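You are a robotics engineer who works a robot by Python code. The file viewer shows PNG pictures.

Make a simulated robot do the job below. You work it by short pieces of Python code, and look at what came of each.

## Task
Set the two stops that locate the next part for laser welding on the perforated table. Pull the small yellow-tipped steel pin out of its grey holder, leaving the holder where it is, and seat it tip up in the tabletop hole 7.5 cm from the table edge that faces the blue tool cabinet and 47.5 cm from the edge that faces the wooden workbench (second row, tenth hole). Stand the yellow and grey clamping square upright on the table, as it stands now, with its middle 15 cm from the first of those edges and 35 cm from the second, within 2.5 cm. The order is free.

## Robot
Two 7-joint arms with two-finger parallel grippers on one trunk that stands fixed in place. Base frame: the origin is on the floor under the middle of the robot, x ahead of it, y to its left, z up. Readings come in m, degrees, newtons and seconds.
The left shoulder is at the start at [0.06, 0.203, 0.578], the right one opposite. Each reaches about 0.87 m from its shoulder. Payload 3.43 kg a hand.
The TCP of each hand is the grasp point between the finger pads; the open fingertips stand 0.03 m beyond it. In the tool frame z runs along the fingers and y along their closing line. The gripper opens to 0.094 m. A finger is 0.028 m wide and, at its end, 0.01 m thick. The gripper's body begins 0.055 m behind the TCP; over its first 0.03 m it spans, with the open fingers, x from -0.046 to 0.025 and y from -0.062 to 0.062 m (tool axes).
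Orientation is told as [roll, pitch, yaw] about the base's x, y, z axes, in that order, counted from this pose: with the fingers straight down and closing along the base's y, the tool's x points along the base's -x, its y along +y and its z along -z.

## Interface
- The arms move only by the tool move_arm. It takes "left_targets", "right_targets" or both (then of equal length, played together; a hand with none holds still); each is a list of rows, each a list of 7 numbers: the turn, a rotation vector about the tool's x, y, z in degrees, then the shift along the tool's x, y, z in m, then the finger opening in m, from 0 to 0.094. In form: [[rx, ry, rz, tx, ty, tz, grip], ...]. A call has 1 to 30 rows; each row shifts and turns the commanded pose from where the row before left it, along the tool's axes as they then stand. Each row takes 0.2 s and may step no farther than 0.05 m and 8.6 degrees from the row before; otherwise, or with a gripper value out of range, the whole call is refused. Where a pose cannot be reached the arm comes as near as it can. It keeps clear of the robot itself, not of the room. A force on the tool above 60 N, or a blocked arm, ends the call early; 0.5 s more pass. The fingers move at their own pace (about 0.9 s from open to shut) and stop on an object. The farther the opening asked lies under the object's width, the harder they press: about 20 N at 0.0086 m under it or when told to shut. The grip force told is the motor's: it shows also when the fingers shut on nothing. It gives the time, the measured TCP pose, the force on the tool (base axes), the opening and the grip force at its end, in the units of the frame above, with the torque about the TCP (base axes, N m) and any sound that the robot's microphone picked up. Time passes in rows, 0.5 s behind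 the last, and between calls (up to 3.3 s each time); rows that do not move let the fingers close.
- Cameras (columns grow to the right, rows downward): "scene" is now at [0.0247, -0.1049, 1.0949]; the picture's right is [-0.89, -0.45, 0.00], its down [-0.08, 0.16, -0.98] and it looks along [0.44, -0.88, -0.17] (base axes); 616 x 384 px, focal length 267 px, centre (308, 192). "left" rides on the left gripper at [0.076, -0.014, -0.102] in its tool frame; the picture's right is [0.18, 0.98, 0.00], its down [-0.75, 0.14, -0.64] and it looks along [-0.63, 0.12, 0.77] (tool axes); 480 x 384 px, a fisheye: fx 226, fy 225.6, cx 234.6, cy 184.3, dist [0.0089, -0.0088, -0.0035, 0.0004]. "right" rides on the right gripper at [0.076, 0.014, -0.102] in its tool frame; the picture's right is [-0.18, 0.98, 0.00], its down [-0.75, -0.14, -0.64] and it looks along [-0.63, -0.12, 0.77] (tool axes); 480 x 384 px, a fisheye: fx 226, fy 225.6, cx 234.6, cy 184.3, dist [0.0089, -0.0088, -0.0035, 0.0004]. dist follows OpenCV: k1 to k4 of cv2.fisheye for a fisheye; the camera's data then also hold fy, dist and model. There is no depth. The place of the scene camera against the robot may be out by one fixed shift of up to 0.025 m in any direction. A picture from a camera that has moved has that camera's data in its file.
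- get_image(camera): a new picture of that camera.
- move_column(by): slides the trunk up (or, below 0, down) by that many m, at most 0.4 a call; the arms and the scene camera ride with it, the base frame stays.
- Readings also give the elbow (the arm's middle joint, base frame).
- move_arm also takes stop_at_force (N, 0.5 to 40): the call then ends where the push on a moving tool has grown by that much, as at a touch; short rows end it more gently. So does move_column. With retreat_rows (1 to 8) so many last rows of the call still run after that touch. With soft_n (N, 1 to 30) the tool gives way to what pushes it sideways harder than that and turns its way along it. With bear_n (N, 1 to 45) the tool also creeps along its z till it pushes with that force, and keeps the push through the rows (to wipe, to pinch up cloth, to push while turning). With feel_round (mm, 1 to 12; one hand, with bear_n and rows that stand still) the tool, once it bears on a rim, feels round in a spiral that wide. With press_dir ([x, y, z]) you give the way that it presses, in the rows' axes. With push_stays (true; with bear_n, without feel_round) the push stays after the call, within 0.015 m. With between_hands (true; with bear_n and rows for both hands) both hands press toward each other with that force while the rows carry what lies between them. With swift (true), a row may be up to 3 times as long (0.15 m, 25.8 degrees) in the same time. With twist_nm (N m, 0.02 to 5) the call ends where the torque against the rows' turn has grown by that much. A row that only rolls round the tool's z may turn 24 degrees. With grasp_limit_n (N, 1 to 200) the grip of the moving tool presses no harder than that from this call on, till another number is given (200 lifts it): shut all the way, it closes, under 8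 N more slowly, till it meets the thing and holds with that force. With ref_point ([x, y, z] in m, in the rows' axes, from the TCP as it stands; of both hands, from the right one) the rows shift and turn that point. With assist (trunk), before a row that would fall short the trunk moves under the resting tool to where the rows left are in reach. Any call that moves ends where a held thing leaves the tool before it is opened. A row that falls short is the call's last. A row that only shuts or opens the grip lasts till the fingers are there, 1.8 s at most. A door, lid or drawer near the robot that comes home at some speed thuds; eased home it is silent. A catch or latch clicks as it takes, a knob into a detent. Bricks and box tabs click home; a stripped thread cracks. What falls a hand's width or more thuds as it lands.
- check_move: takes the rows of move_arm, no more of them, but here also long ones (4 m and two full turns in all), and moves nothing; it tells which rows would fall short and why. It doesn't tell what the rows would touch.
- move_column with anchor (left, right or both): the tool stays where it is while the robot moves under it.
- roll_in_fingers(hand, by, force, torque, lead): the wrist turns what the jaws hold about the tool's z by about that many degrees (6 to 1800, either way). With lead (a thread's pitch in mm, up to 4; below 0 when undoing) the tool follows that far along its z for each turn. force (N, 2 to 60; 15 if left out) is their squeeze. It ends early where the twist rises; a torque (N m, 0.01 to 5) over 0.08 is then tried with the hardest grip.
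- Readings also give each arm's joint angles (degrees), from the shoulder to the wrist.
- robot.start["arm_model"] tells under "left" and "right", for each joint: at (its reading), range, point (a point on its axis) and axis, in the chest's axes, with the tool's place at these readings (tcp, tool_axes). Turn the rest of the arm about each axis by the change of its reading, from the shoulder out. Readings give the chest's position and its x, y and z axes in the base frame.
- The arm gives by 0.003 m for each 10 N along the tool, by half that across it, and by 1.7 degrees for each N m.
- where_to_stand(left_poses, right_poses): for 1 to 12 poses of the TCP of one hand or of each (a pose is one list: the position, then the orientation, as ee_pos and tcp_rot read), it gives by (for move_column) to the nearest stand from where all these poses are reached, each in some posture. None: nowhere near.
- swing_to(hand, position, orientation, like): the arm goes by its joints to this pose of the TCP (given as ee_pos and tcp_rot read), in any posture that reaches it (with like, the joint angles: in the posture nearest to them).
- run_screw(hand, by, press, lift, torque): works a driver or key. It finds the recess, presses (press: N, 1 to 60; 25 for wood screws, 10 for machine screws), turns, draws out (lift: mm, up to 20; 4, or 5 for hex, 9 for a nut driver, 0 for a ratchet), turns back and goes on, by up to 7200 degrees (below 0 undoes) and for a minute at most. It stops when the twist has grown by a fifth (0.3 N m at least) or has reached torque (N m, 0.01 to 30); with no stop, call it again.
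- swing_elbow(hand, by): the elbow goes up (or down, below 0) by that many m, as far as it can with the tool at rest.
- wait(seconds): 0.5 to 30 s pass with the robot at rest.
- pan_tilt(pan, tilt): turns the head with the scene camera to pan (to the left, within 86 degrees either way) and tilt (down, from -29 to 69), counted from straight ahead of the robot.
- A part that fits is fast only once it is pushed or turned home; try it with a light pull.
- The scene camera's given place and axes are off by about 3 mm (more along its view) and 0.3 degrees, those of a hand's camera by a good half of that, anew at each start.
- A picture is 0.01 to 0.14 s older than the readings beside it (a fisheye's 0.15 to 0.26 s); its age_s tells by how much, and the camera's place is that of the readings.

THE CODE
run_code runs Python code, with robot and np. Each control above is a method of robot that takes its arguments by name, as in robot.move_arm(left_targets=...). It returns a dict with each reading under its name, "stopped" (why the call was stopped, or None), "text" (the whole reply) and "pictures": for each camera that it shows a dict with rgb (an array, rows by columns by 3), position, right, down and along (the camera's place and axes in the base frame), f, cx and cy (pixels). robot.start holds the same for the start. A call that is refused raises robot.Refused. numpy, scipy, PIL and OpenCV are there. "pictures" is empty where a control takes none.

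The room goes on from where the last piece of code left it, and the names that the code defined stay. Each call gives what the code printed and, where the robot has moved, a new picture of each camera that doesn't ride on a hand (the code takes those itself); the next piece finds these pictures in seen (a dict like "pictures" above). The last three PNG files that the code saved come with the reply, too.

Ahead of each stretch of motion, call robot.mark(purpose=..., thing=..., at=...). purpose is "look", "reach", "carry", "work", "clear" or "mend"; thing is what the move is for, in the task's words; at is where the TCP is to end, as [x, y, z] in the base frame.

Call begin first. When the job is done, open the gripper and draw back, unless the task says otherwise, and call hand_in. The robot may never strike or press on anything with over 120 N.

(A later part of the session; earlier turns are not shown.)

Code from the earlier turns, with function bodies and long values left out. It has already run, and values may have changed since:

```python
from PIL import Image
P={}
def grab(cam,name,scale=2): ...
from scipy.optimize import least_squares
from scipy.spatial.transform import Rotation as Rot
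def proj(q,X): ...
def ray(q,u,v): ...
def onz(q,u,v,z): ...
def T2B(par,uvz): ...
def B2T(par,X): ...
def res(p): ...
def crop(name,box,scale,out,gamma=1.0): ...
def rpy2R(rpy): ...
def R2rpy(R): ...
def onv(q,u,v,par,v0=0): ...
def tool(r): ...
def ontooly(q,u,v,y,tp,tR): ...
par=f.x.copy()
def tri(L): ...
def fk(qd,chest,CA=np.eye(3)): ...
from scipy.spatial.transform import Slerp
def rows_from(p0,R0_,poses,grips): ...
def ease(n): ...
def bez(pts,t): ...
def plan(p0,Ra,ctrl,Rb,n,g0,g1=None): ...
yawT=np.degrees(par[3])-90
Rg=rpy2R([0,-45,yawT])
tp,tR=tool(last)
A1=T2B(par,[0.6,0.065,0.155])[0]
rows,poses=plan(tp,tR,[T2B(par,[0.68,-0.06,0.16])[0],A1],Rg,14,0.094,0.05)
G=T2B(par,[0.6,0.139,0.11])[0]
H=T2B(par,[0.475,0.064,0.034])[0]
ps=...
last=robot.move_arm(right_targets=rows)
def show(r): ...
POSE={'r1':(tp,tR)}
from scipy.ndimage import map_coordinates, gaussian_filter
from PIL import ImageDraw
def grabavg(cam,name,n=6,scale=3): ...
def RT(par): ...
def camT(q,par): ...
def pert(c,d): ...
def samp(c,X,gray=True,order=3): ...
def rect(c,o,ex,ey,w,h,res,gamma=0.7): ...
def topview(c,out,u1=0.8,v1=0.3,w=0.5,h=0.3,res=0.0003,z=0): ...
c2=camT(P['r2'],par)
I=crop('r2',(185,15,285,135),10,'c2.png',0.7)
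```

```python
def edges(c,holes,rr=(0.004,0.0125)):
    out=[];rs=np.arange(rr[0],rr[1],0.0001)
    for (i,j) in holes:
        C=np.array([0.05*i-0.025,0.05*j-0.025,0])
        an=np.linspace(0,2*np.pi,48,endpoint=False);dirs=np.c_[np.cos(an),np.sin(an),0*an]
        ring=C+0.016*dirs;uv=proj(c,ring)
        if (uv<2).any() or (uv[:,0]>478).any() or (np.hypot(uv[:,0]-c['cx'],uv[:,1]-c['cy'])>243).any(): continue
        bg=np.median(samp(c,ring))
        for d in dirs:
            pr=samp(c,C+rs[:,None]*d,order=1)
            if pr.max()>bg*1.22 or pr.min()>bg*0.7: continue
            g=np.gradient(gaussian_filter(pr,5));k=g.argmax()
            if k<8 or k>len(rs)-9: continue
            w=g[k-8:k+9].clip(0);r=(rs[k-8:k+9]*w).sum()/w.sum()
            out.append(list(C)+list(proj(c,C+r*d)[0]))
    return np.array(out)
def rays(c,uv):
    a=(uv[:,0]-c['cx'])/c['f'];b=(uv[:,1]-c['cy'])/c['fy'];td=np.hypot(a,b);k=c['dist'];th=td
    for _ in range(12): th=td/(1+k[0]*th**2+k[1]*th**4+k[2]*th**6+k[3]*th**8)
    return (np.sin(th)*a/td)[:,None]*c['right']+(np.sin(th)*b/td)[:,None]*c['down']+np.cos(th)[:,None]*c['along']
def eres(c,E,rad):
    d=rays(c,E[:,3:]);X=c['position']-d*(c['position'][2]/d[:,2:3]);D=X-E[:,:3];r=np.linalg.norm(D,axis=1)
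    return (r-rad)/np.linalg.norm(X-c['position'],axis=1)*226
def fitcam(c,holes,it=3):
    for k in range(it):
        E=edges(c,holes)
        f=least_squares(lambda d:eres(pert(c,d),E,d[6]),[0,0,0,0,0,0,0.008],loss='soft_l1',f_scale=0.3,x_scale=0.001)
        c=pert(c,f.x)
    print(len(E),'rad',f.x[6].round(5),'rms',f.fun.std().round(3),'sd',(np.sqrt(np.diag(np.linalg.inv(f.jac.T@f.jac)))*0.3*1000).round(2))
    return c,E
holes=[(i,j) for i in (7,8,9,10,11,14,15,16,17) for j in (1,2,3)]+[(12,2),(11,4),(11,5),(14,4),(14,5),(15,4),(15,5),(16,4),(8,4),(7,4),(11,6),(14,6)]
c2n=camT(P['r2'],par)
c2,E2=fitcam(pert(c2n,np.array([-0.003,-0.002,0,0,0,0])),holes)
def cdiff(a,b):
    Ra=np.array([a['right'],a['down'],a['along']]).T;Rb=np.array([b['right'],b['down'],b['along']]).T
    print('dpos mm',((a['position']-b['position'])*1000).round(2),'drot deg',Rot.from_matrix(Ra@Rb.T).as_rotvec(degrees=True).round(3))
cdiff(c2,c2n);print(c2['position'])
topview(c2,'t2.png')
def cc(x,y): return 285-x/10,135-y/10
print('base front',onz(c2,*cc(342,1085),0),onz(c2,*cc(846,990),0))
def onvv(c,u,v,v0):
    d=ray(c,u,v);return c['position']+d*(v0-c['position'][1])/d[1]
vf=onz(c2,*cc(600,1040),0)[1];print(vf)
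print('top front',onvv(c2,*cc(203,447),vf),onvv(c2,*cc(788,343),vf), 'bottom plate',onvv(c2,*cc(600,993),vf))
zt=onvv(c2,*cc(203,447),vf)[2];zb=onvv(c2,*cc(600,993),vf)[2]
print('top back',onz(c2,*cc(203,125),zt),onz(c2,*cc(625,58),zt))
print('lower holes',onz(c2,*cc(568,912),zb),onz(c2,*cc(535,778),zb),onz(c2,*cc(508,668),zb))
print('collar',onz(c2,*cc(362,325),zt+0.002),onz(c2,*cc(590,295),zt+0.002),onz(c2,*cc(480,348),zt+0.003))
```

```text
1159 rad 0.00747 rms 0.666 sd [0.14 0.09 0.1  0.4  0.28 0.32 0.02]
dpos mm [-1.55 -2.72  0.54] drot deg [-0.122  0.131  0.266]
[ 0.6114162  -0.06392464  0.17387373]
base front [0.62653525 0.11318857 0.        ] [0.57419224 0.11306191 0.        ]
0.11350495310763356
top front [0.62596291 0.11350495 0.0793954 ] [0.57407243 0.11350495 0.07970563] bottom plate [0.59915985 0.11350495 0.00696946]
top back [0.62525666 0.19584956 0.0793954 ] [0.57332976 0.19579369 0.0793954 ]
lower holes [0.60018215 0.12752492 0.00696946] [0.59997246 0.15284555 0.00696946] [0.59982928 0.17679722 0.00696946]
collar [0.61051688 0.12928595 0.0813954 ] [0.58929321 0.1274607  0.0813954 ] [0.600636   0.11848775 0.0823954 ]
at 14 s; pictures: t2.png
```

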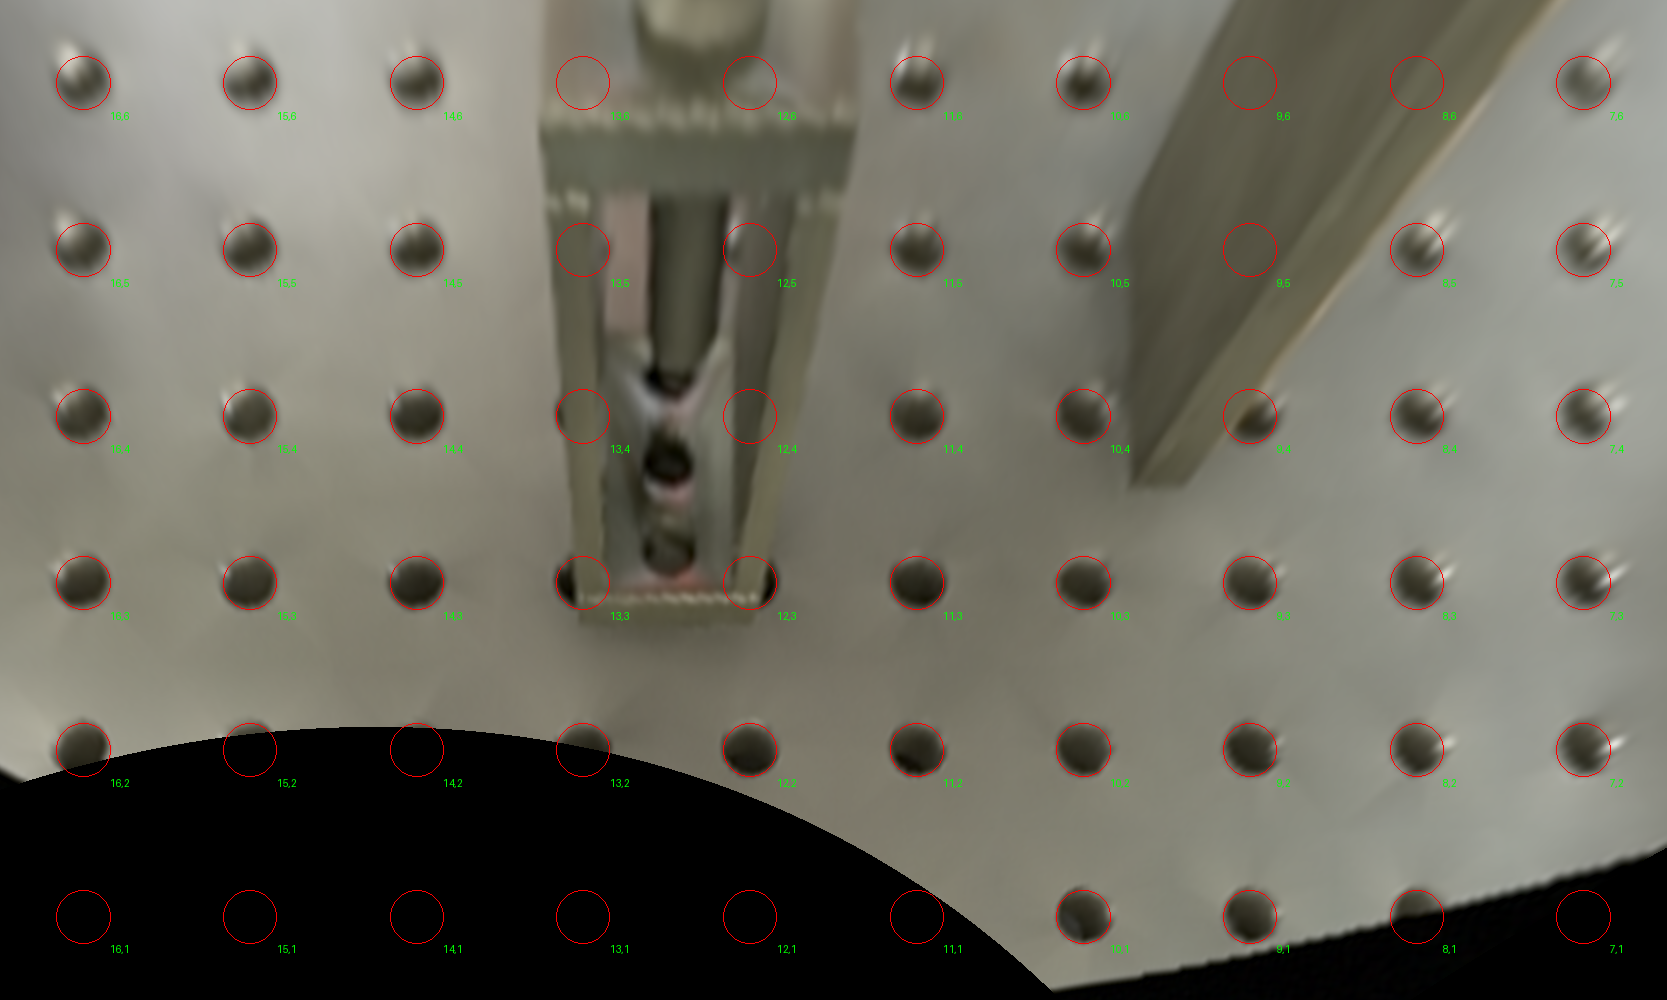

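```python
def front(c,u0,v0,z1,w,h,out,res=0.00008,gamma=0.7):
    I=rect(c,[u0+w/2,v0,z1],[-1,0,0],[0,0,-1],w,h,res,gamma);D=ImageDraw.Draw(I)
    for z in np.arange(np.floor(z1*200)/200,z1-h,-0.005):
        y=(z1-z)/res;D.line([0,y,40,y],fill=(0,255,0));D.text((42,y-5),f'{z*1000:.0f}',fill=(0,255,0))
        for du in np.arange(-0.02,0.0201,0.005): 
            x=(w/2+du)/res;D.ellipse([x-1,y-1,x+1,y+1],fill=(255,0,0))
    I.save(out)
front(c2,0.6,0.128,0.115,0.07,0.085,'f2.png')
crop('r2',(165,110,305,170),12,'c1.png',0.6)
crop('r1',(140,105,330,180),9,'c2.png',0.6)
```

```text
at 14 s; pictures: f2.png, c1.png, c2.png
```

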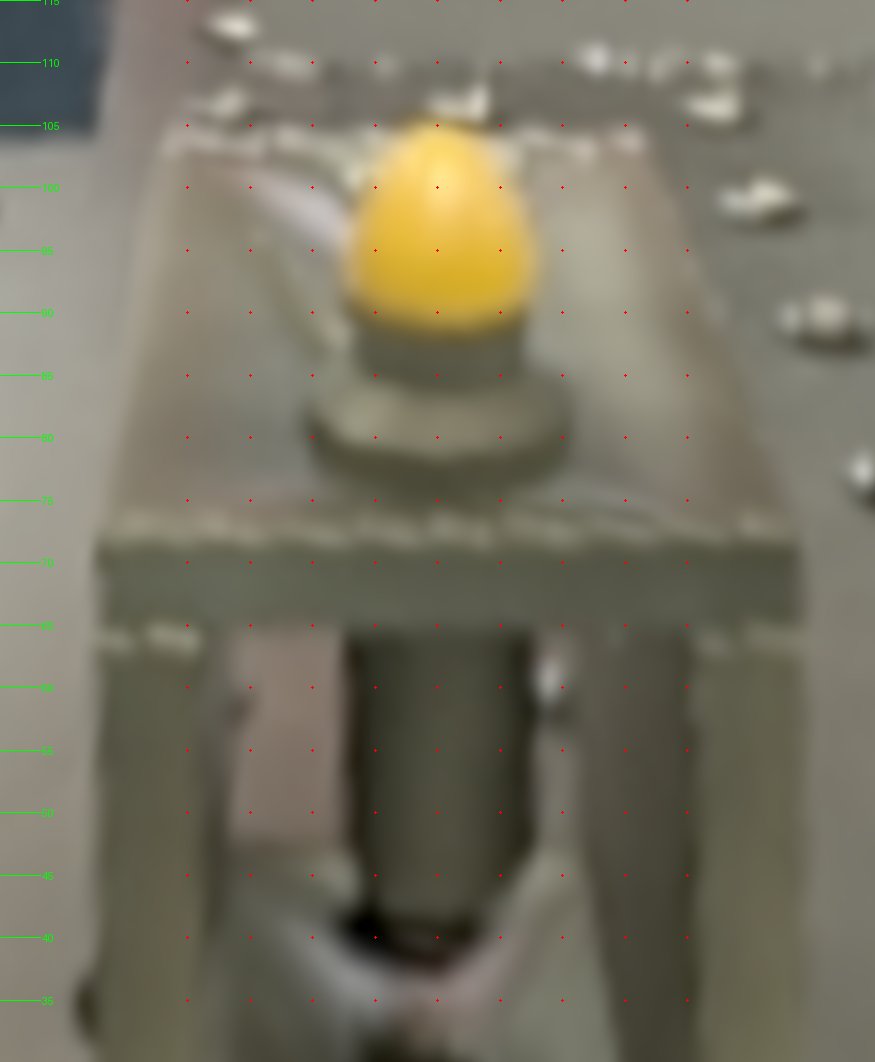

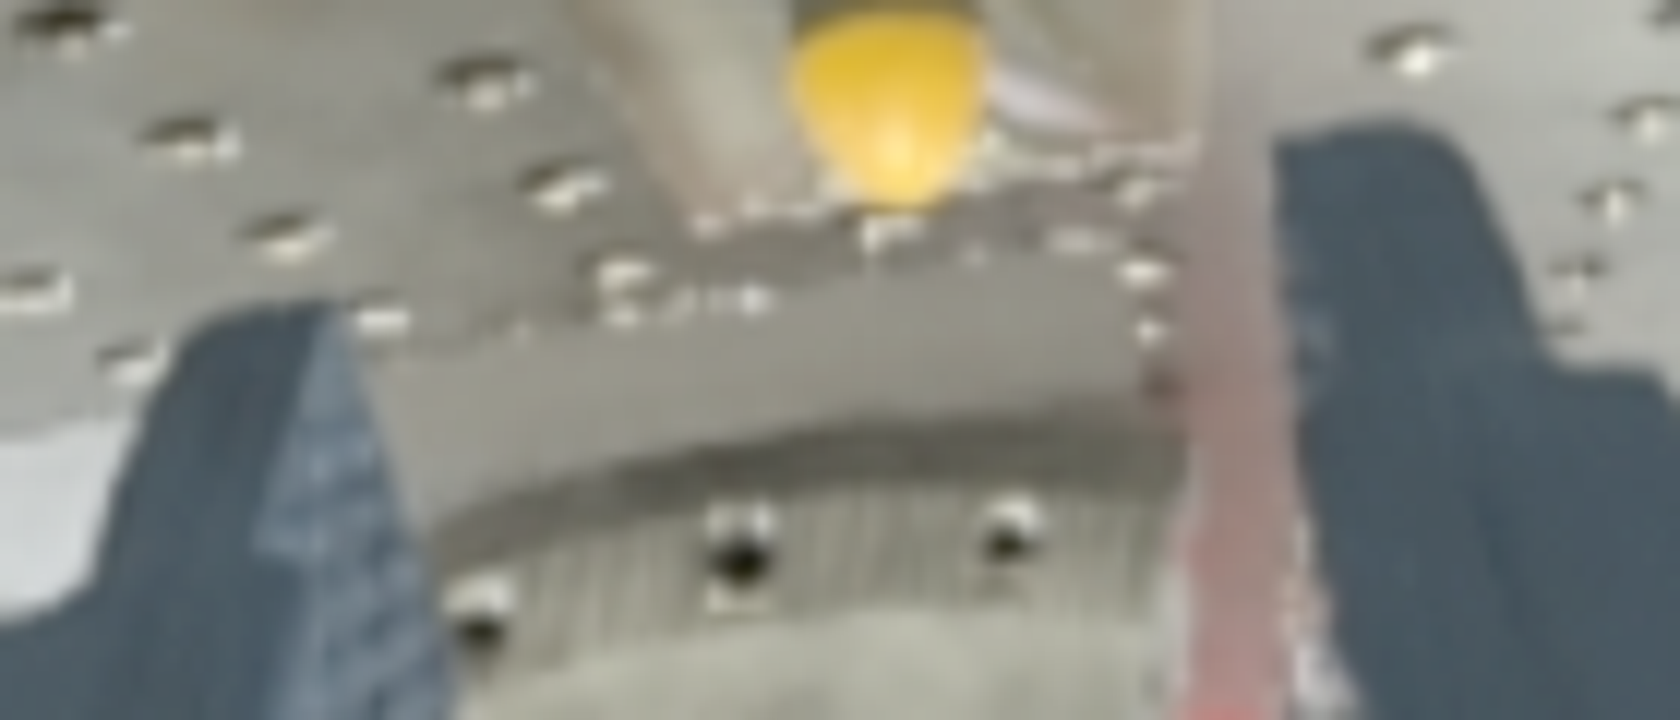

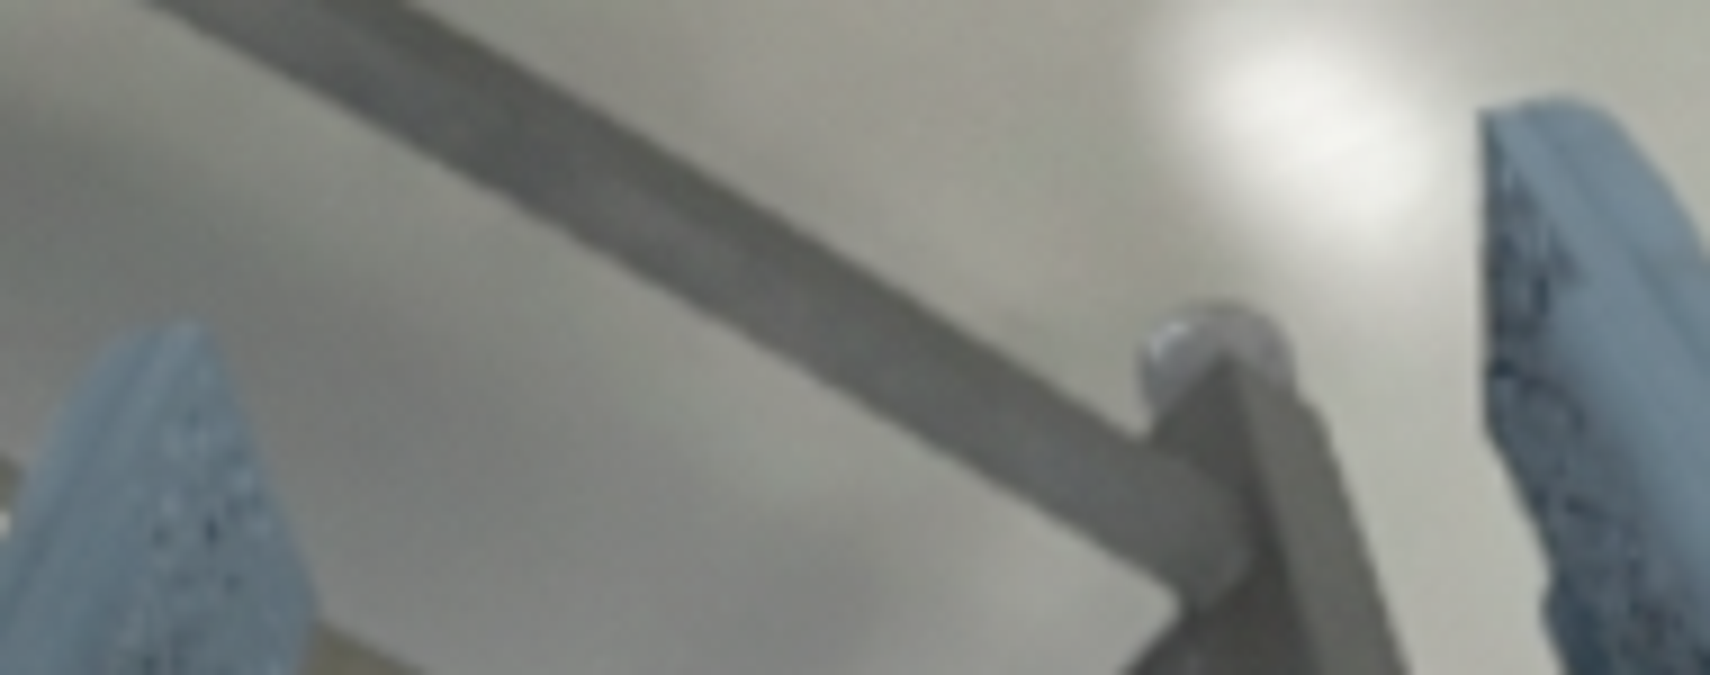

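```python
def camtool(name):
    q=dict(P[name]);tp,tR=POSE[name]
    q['position']=tR.T@(q['position']-tp)
    for k in('right','down','along'): q[k]=tR.T@q[k]
    return q
ct=camtool('r2');print(ct['position'],camtool('r1')['position'],ct['along'],camtool('r1')['along'])
ob=[(-0.025,165+342/12,110+300/12),(0.025,165+1272/12,110+140/12),(-0.047,140+203/9,105+317/9),(0.047,140+1478/9,105+108/9)]
f=least_squares(lambda p:np.concatenate([proj(ct,[p[0],p[1]+y+np.sign(y)*p[3],p[2]])[0]-[u,v] for y,u,v in ob]),[0.014,0,0.03,0])
print(f.x.round(4),f.fun.round(2))
corner=f.x[:3]
def tocam(c,X): return np.array([c['right'],c['down'],c['along']])@(np.array(X)-c['position'])
def fromcam(c,X): return c['position']+np.array([c['right'],c['down'],c['along']]).T@X
corner_c=tocam(ct,corner)
print('corner now in table',fromcam(c2,corner_c).round(4))
print('nominal corner',B2T(par,POSE['r2'][0]+POSE['r2'][1]@[0.014,0,0.03]).round(4))
```

```text
[ 0.07555079  0.01342368 -0.099451  ] [ 0.0759  0.0145 -0.1021] [-0.63224632 -0.11588131  0.76603092] [-0.6295 -0.1203  0.7677]
[0.0141 0.0001 0.0318 0.0004] [-0.26 -0.53 -0.17 -0.23  0.3   0.59  0.17  0.19]
corner now in table [0.5972 0.0721 0.1243]
nominal corner [[0.5994 0.0738 0.1253]]
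at 14 s; pictures: none, as the robot has not moved
```

```python
r=robot.get_image(camera='right');print(r.keys());print(r['text'])
ct=camtool('r1')
f=least_squares(lambda p:np.concatenate([proj(ct,[p[0],p[1]+y+np.sign(y)*p[3],p[2]])[0]-[u,v] for y,u,v in ob]),[0.014,0,0.03,0])
print(f.x.round(4),f.fun.round(2))
corner=f.x[:3];corner_c=tocam(ct,corner)
print('corner now in table',fromcam(c2,corner_c).round(4))
```

```text
dict_keys(['stopped', 'text', 'taken', 'pictures'])
taken
[0.0149 0.0006 0.0293 0.0004] [-0.27 -0.44 -0.21 -0.3   0.37  0.73  0.18  0.04]
corner now in table [0.5972 0.0721 0.1243]
at 14 s; pictures: none, as the robot has not moved
```

```python
def curpose(name=None):
    q=P[name] if name else robot.get_image(camera='right')['pictures']['right']
    A=np.array([q['right'],q['down'],q['along']]).T;B=np.array([ct['right'],ct['down'],ct['along']]).T
    R=Rot.from_matrix(A@B.T).as_matrix()
    return q['position']-R@ct['position'],R
def dT(d): return RT(par).T@np.array(d)
tp,tR=curpose('r2');print(tp,R2rpy(tR),A1)
cur=fromcam(c2,corner_c)
d=dT(np.array([0.6,0.120,0.093])-cur)
robot.mark(purpose="reach", thing="yellow-tipped steel pin", at=[float(x) for x in tp+dT(np.array([0.6,0.128,0.0845])-cur)])
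rows,_=plan(tp,tR,[tp+d],tR,5,0.05,0.04)
last=robot.move_arm(right_targets=rows);show(last);print(tp+d)
grabavg('right','r3');print(curpose('r3')[0])
def carry(name,ref,cref):
    # predict camera pose in table frame from a fitted reference view
    a=camT(P[name],par);b=camT(P[ref],par)
    Ra=np.array([cref['right'],cref['down'],cref['along']]).T;Rb=np.array([b['right'],b['down'],b['along']]).T
    return pert(a,np.r_[cref['position']-b['position'],Rot.from_matrix(Ra@Rb.T).as_rotvec()])
c3p=carry('r3','r2',c2)
topview(c3p,'t3.png')
```

```text
[ 0.39600807 -0.50705664  1.00306805] [ -0.05081376 -45.17528996 -45.00464409] [ 0.39696041 -0.50644374  1.00286684]
t 15.4 stopped None
right_ee_pos: [0.4318, -0.5378, 0.9723]
right_tcp_rot: [-0.1, -44.7, -45.2]
right_wrist_force: [-0.1, -0.3, 0.2]
right_moment: [-0.03, -0.02, 0.01]
right_finger_gap: 0.0413
right_grip_force: 0.0
right_joint angles: [-7.5, -8.3, -18.1, 79.2, -44.7, 64.2, 30.7]
right_elbow: [0.0466, -0.3333, 1.0127]
right joints allow a turn about the tool's z of: [140.0, -210.0]
trunk travel left (down, up): [-0.248, 0.002]
chest position: [0.0017, -0.0002, 0.6928]
table coords [[0.6027 0.1118 0.1244]]
[ 0.4317141  -0.53908606  0.97179546]
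[ 0.43229408 -0.53873379  0.97295375]
at 15 s; pictures: scene, r3.png, t3.png
```

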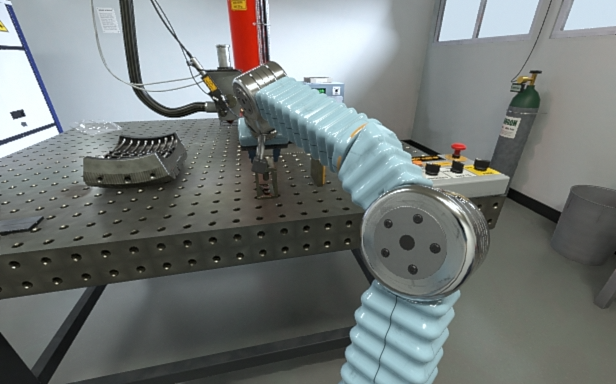

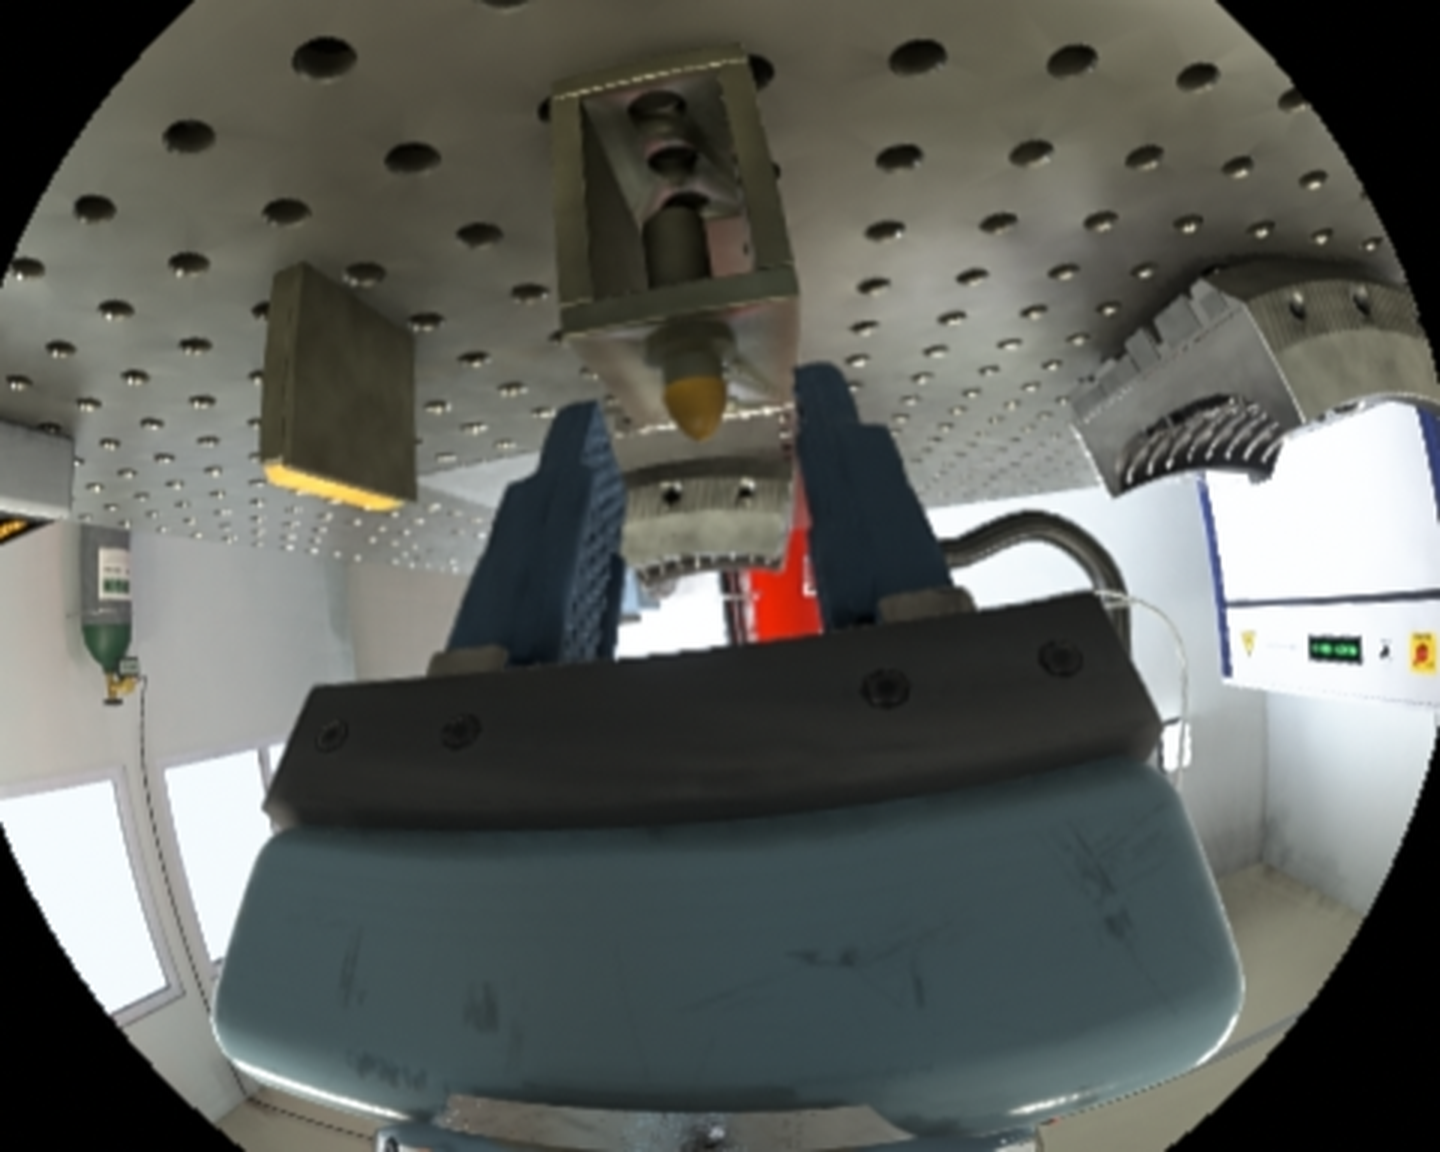

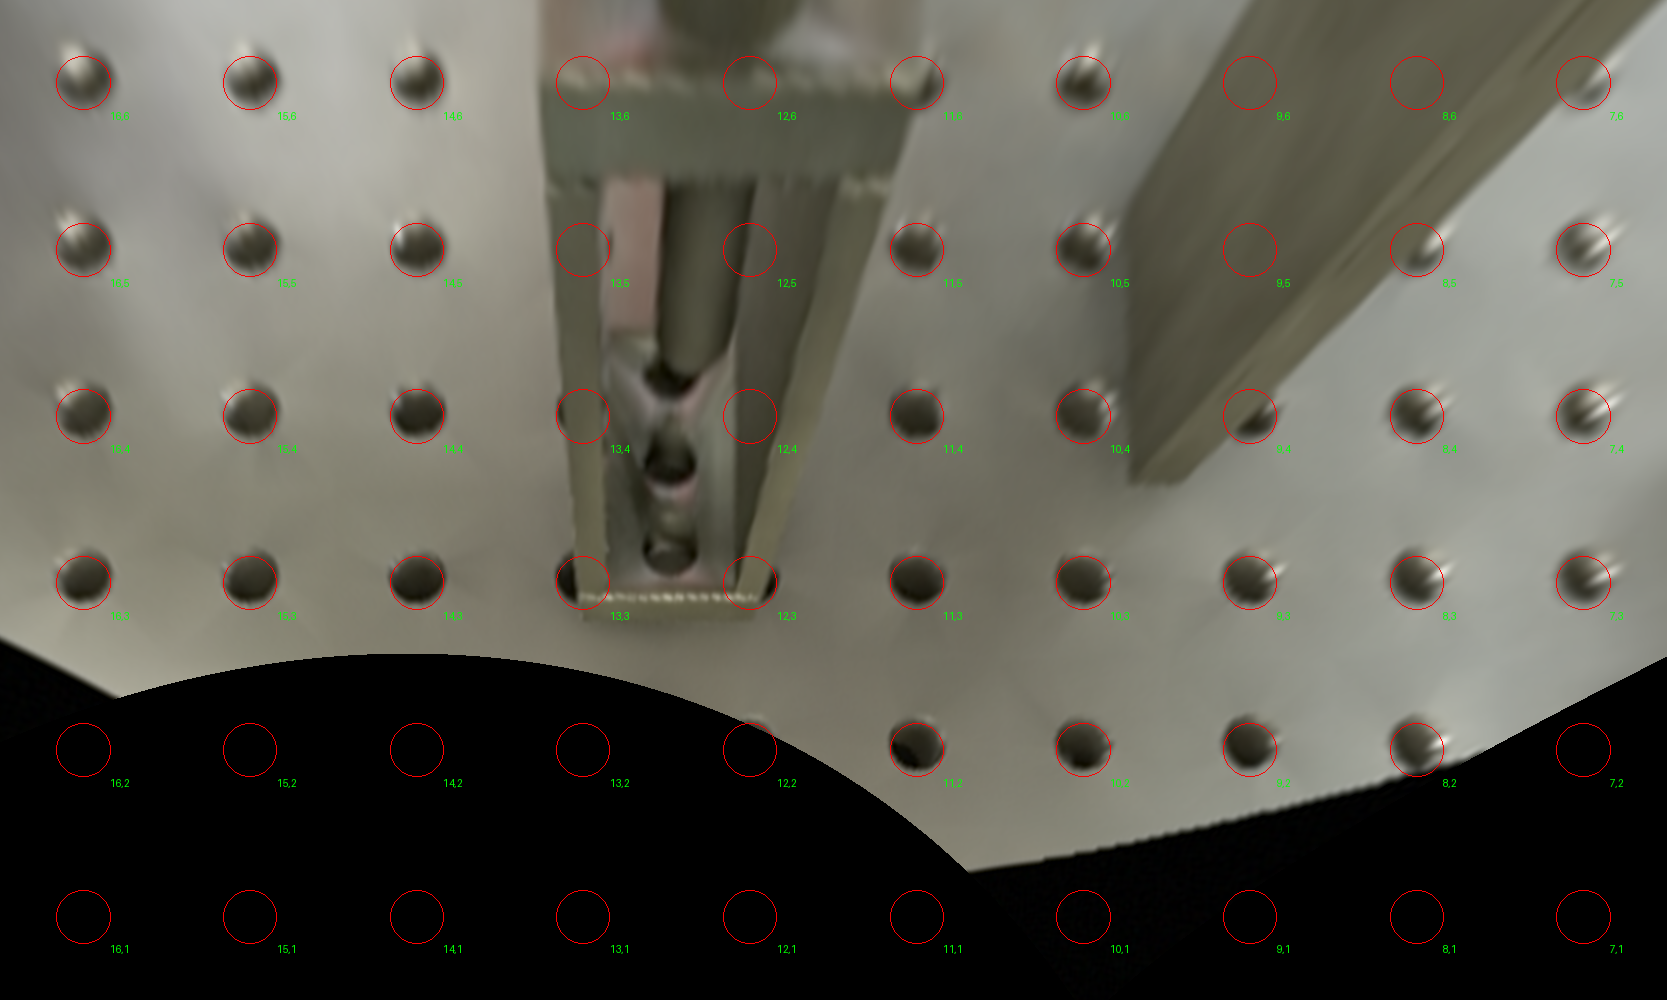

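```python
def fitcam(c,holes,it=3,near=0.35,radfix=None):
    for k in range(it):
        E=edges(c,holes,rr=(0.0045,0.012))
        d=rays(c,E[:,3:]);X=c['position']-d*(c['position'][2]/d[:,2:3]);D=(X-E[:,:3])[:,:2];D/=np.linalg.norm(D,axis=1)[:,None]
        h=d[:,:2]/np.linalg.norm(d[:,:2],axis=1)[:,None]
        E=E[(D*h).sum(1)<near]
        f=least_squares(lambda d:np.r_[eres(pert(c,d),E,d[6] if radfix is None else radfix),(d[6]-0.008)],[0,0,0,0,0,0,0.008],loss='soft_l1',f_scale=0.2,x_scale=0.001)
        c=pert(c,f.x)
    print(len(E),'rad',f.x[6].round(5),'rms',f.fun.std().round(3))
    return c,E
c2b,_=fitcam(c2,holes);cdiff(c2b,c2)
c3,_=fitcam(c3p,holes);cdiff(c3,carry('r3','r2',c2b))
c3f,_=fitcam(c3p,holes,radfix=0.008);cdiff(c3f,c3)
print('corner',fromcam(c3,corner_c).round(4),fromcam(c3p,corner_c).round(4))
front(c3,0.6,0.128,0.115,0.07,0.085,'f3.png',gamma=0.55)
front(c2b,0.6,0.128,0.115,0.07,0.085,'f2.png',gamma=0.55)
topview(c3,'t3.png',u1=0.7,v1=0.2,w=0.3,h=0.15,res=0.0002)
```

```text
722 rad 0.00821 rms 0.354
dpos mm [-0.38 -0.11 -0.71] drot deg [-0.003 -0.045 -0.012]
593 rad 0.00839 rms 0.387
dpos mm [ 0.11 -2.42  0.45] drot deg [ 0.102  0.015 -0.063]
595 rad 0.008 rms 0.413
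dpos mm [-0.16  0.14  0.43] drot deg [-0.036 -0.024 -0.016]
corner [0.6006 0.1175 0.0941] [0.6006 0.1199 0.0941]
at 15 s; pictures: f3.png, f2.png, t3.png
```

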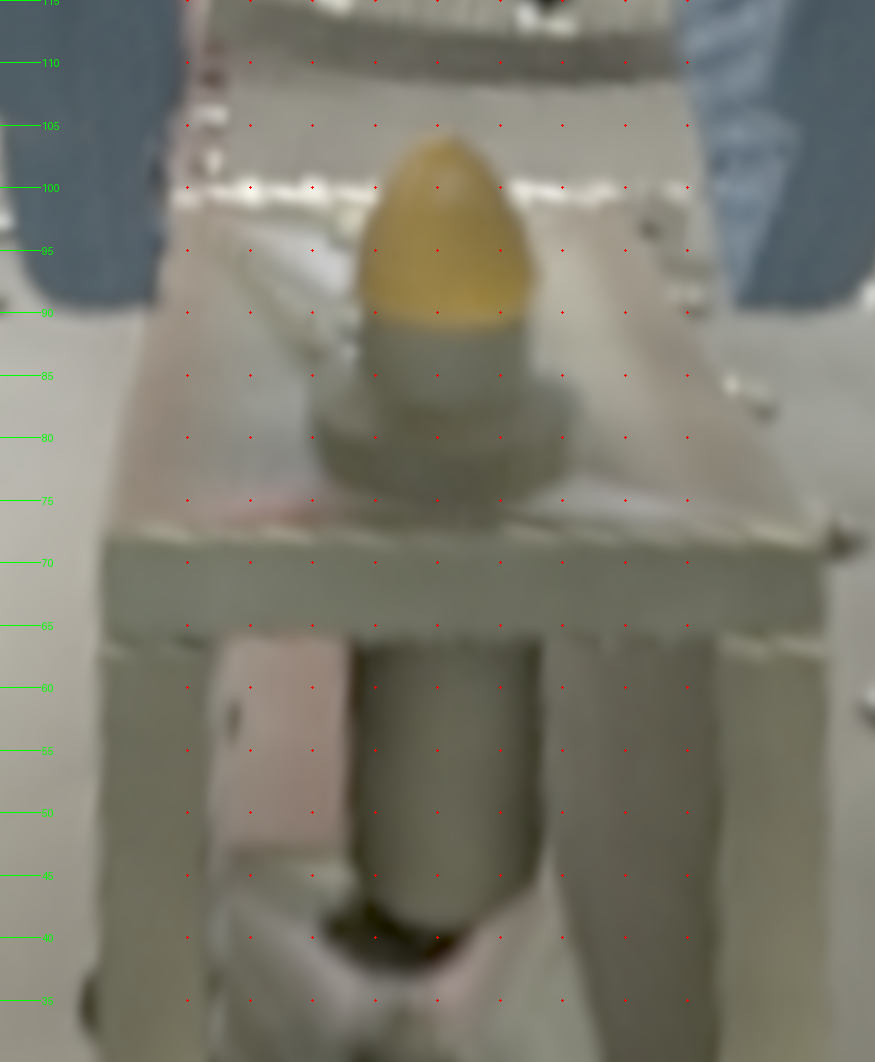

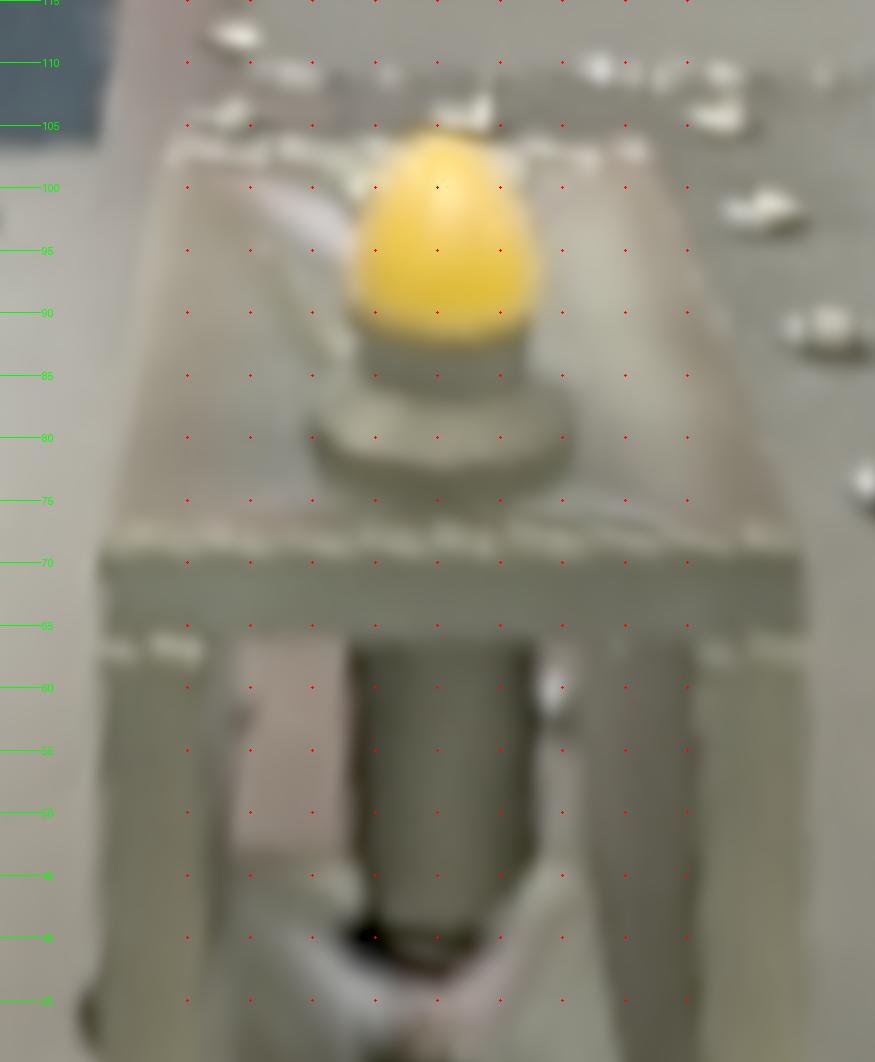

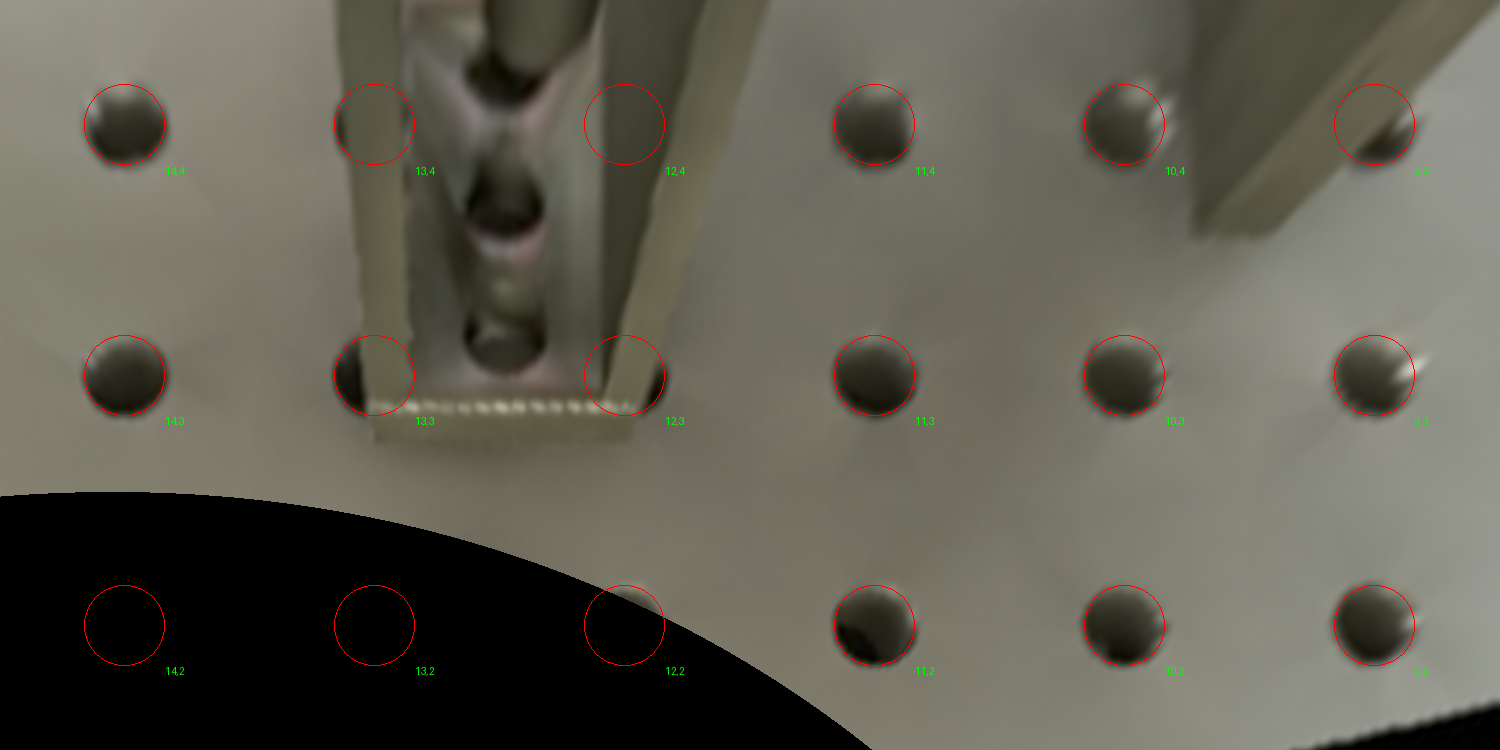

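```python
grabavg('right','r3b',scale=0)
print(P['r3b']['position'],P['r3']['position'])
c3b,_=fitcam(carry('r3b','r3',c3),holes);cdiff(c3b,c3)
print('corner',fromcam(c3b,corner_c).round(4))
front(c3b,0.6,0.128,0.115,0.07,0.085,'f3.png',gamma=0.55)
```

```text
[ 0.3539 -0.4393  0.992 ] [ 0.3539 -0.4393  0.992 ]
594 rad 0.00839 rms 0.387
dpos mm [0.04 0.01 0.01] drot deg [-0.004  0.005  0.007]
corner [0.6006 0.1175 0.0941]
at 15 s; pictures: f3.png
```

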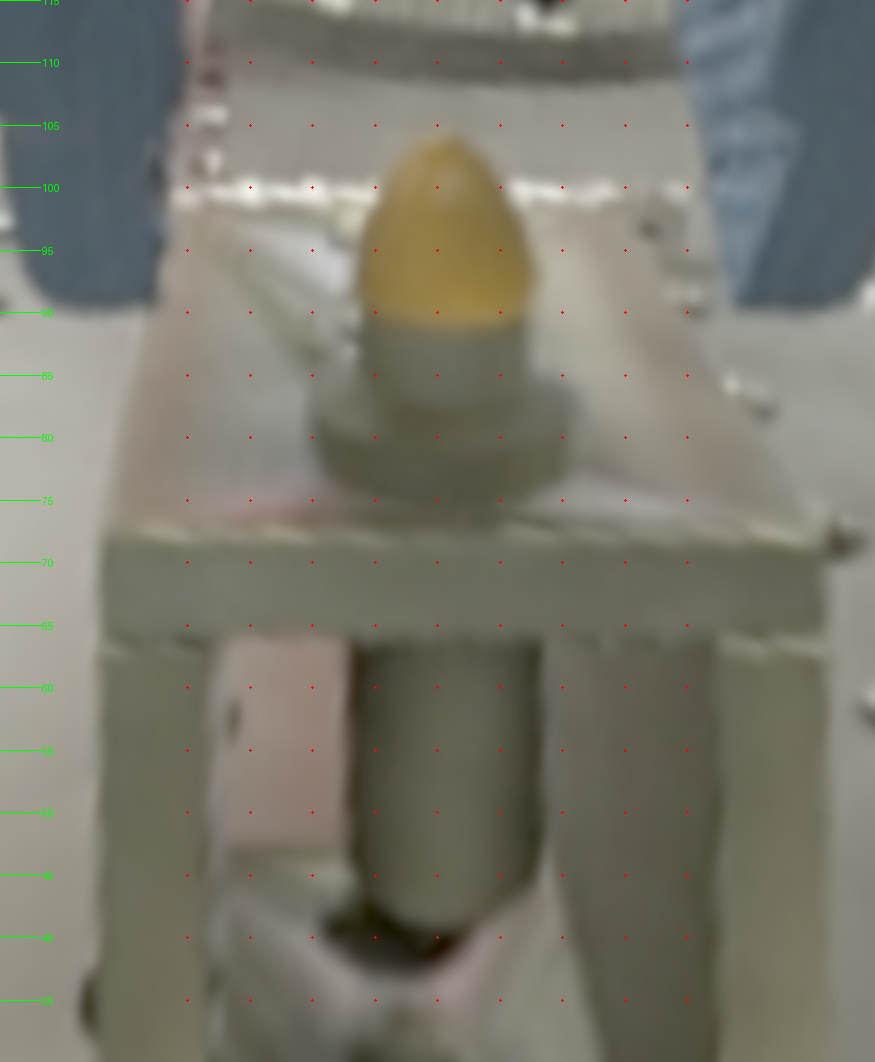

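```python
Rc=Rg.copy()
def lin(dt,n,g0,g1=None,R=None):
    R=Rc if R is None else R
    return plan(np.zeros(3),R,[dT(dt)],R,n,g0,g1)[0]
cur=fromcam(c3,corner_c)
last=robot.move_arm(right_targets=lin(np.array([0.5994,0.128,0.0837])-cur,3,0.04,0.03));show(last)
grabavg('right','r4',scale=0)
c4,_=fitcam(carry('r4','r3',c3),holes);cdiff(c4,c3)
print('corner',fromcam(c4,corner_c).round(4))
front(c4,0.6,0.128,0.115,0.07,0.085,'f4.png',gamma=0.55)
```

```text
t 16.2 stopped None
right_ee_pos: [0.4402, -0.5439, 0.9621]
right_tcp_rot: [-0.2, -44.9, -45.0]
right_wrist_force: [-0.3, 0.4, 0.2]
right_moment: [0.02, -0.03, -0.01]
right_finger_gap: 0.0301
right_grip_force: 0.0
right_joint angles: [-6.9, -7.3, -19.4, 79.7, -43.9, 61.9, 30.4]
right_elbow: [0.0516, -0.3339, 1.0129]
right joints allow a turn about the tool's z of: [140.0, -200.0]
trunk travel left (down, up): [-0.248, 0.002]
chest position: [0.0016, -0.0001, 0.6928]
table coords [[0.6043 0.122  0.1142]]
562 rad 0.00837 rms 0.479
dpos mm [ -0.22  10.15 -10.36] drot deg [ 0.146  0.06  -0.   ]
corner [0.6003 0.1278 0.0841]
at 16 s; pictures: scene, f4.png
```

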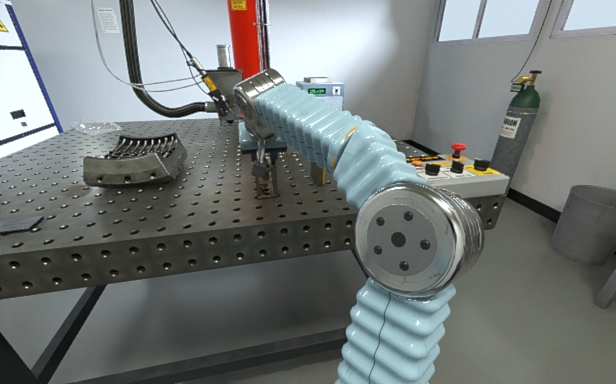

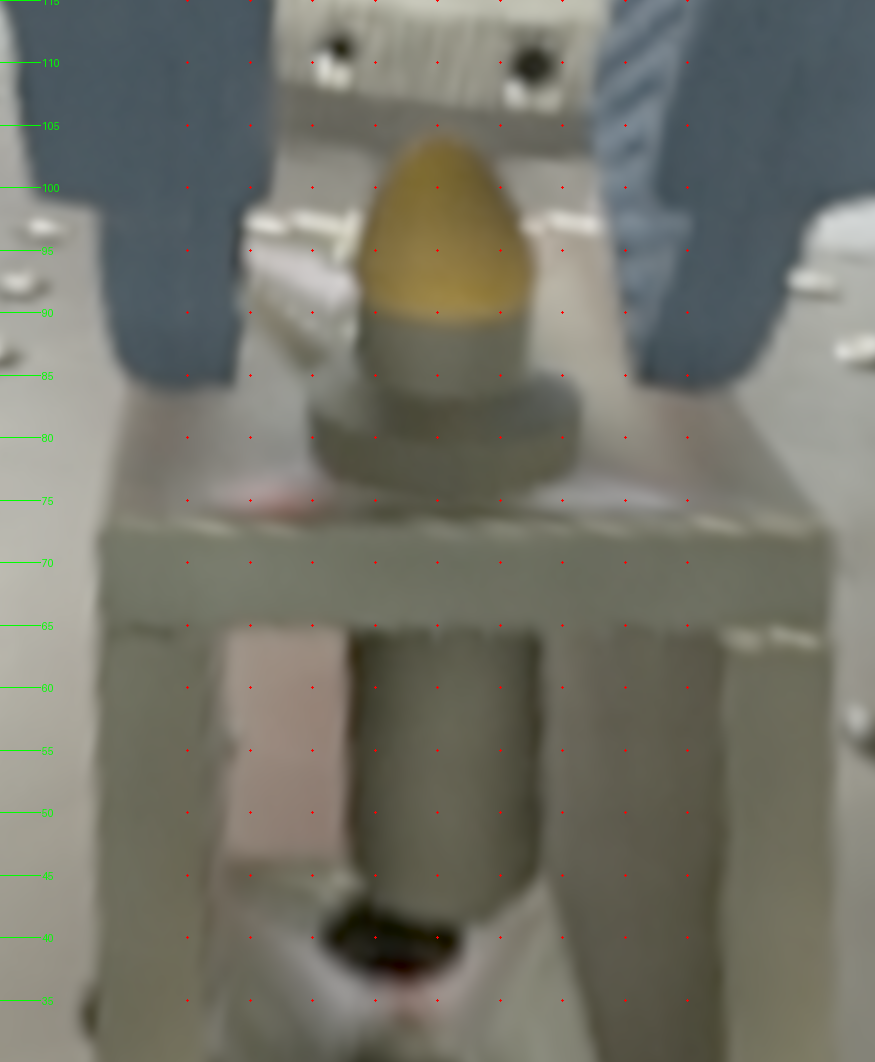

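```python
last=robot.move_arm(right_targets=lin([-0.0007,0,0],1,0.0)+[[0,0,0,0,0,0,0.0]]);show(last)
grabavg('right','r5',scale=0)
c5,_=fitcam(carry('r5','r4',c4),holes);cdiff(c5,c4)
print('corner',fromcam(c5,corner_c).round(4))
front(c5,0.6,0.128,0.115,0.07,0.085,'f5.png',gamma=0.55)
```

```text
t 17.0 stopped None
right_ee_pos: [0.4395, -0.5451, 0.9646]
right_tcp_rot: [0.1, -45.1, -45.2]
right_wrist_force: [1.9, -0.8, 4.9]
right_moment: [-0.01, -0.07, -0.01]
right_finger_gap: 0.0142
right_grip_force: 20.2
right_joint angles: [-6.8, -7.4, -19.4, 79.7, -43.9, 61.6, 30.3]
right_elbow: [0.0516, -0.3339, 1.0129]
right joints allow a turn about the tool's z of: [140.0, -200.0]
trunk travel left (down, up): [-0.248, 0.002]
chest position: [0.0016, 0.0, 0.6928]
table coords [[0.603  0.1224 0.1167]]
code14:15: RuntimeWarning: invalid value encountered in scalar divide
  w=g[k-8:k+9].clip(0);r=(rs[k-8:k+9]*w).sum()/w.sum()
484 rad 0.00831 rms 0.505
dpos mm [-0.11  2.53 -0.35] drot deg [ 0.235 -0.07  -0.023]
corner [0.6003 0.1305 0.0843]
at 17 s; pictures: scene, f5.png
```

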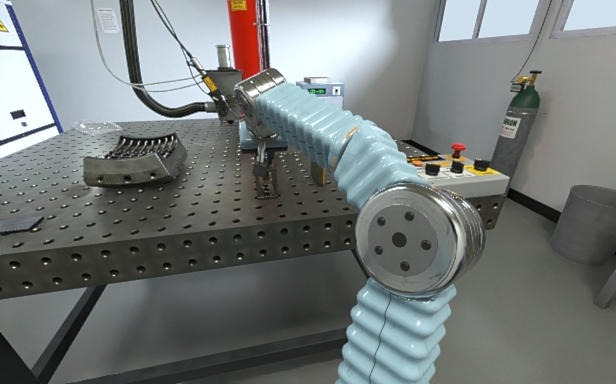

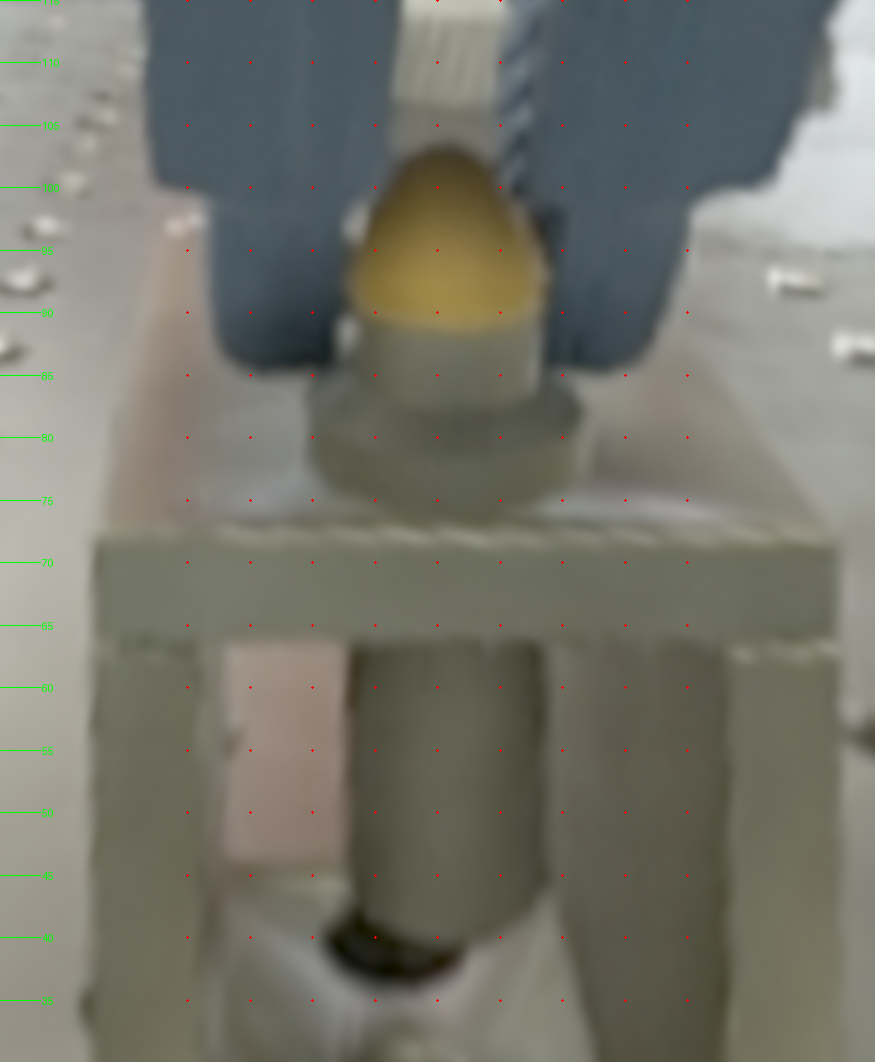

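```python
a=crop('r4',(170,10,290,170),7,'c1.png',0.55).rotate(180);b=crop('r5',(170,10,290,170),7,'c1.png',0.55).rotate(180)
Image.fromarray(np.hstack([a,b])).save('c1.png')
topview(c4,'t4.png',u1=0.8,v1=0.3,w=0.5,h=0.25,res=0.0003)
topview(c5,'t5.png',u1=0.8,v1=0.3,w=0.5,h=0.25,res=0.0003)
```

```text
at 17 s; pictures: c1.png, t4.png, t5.png
```

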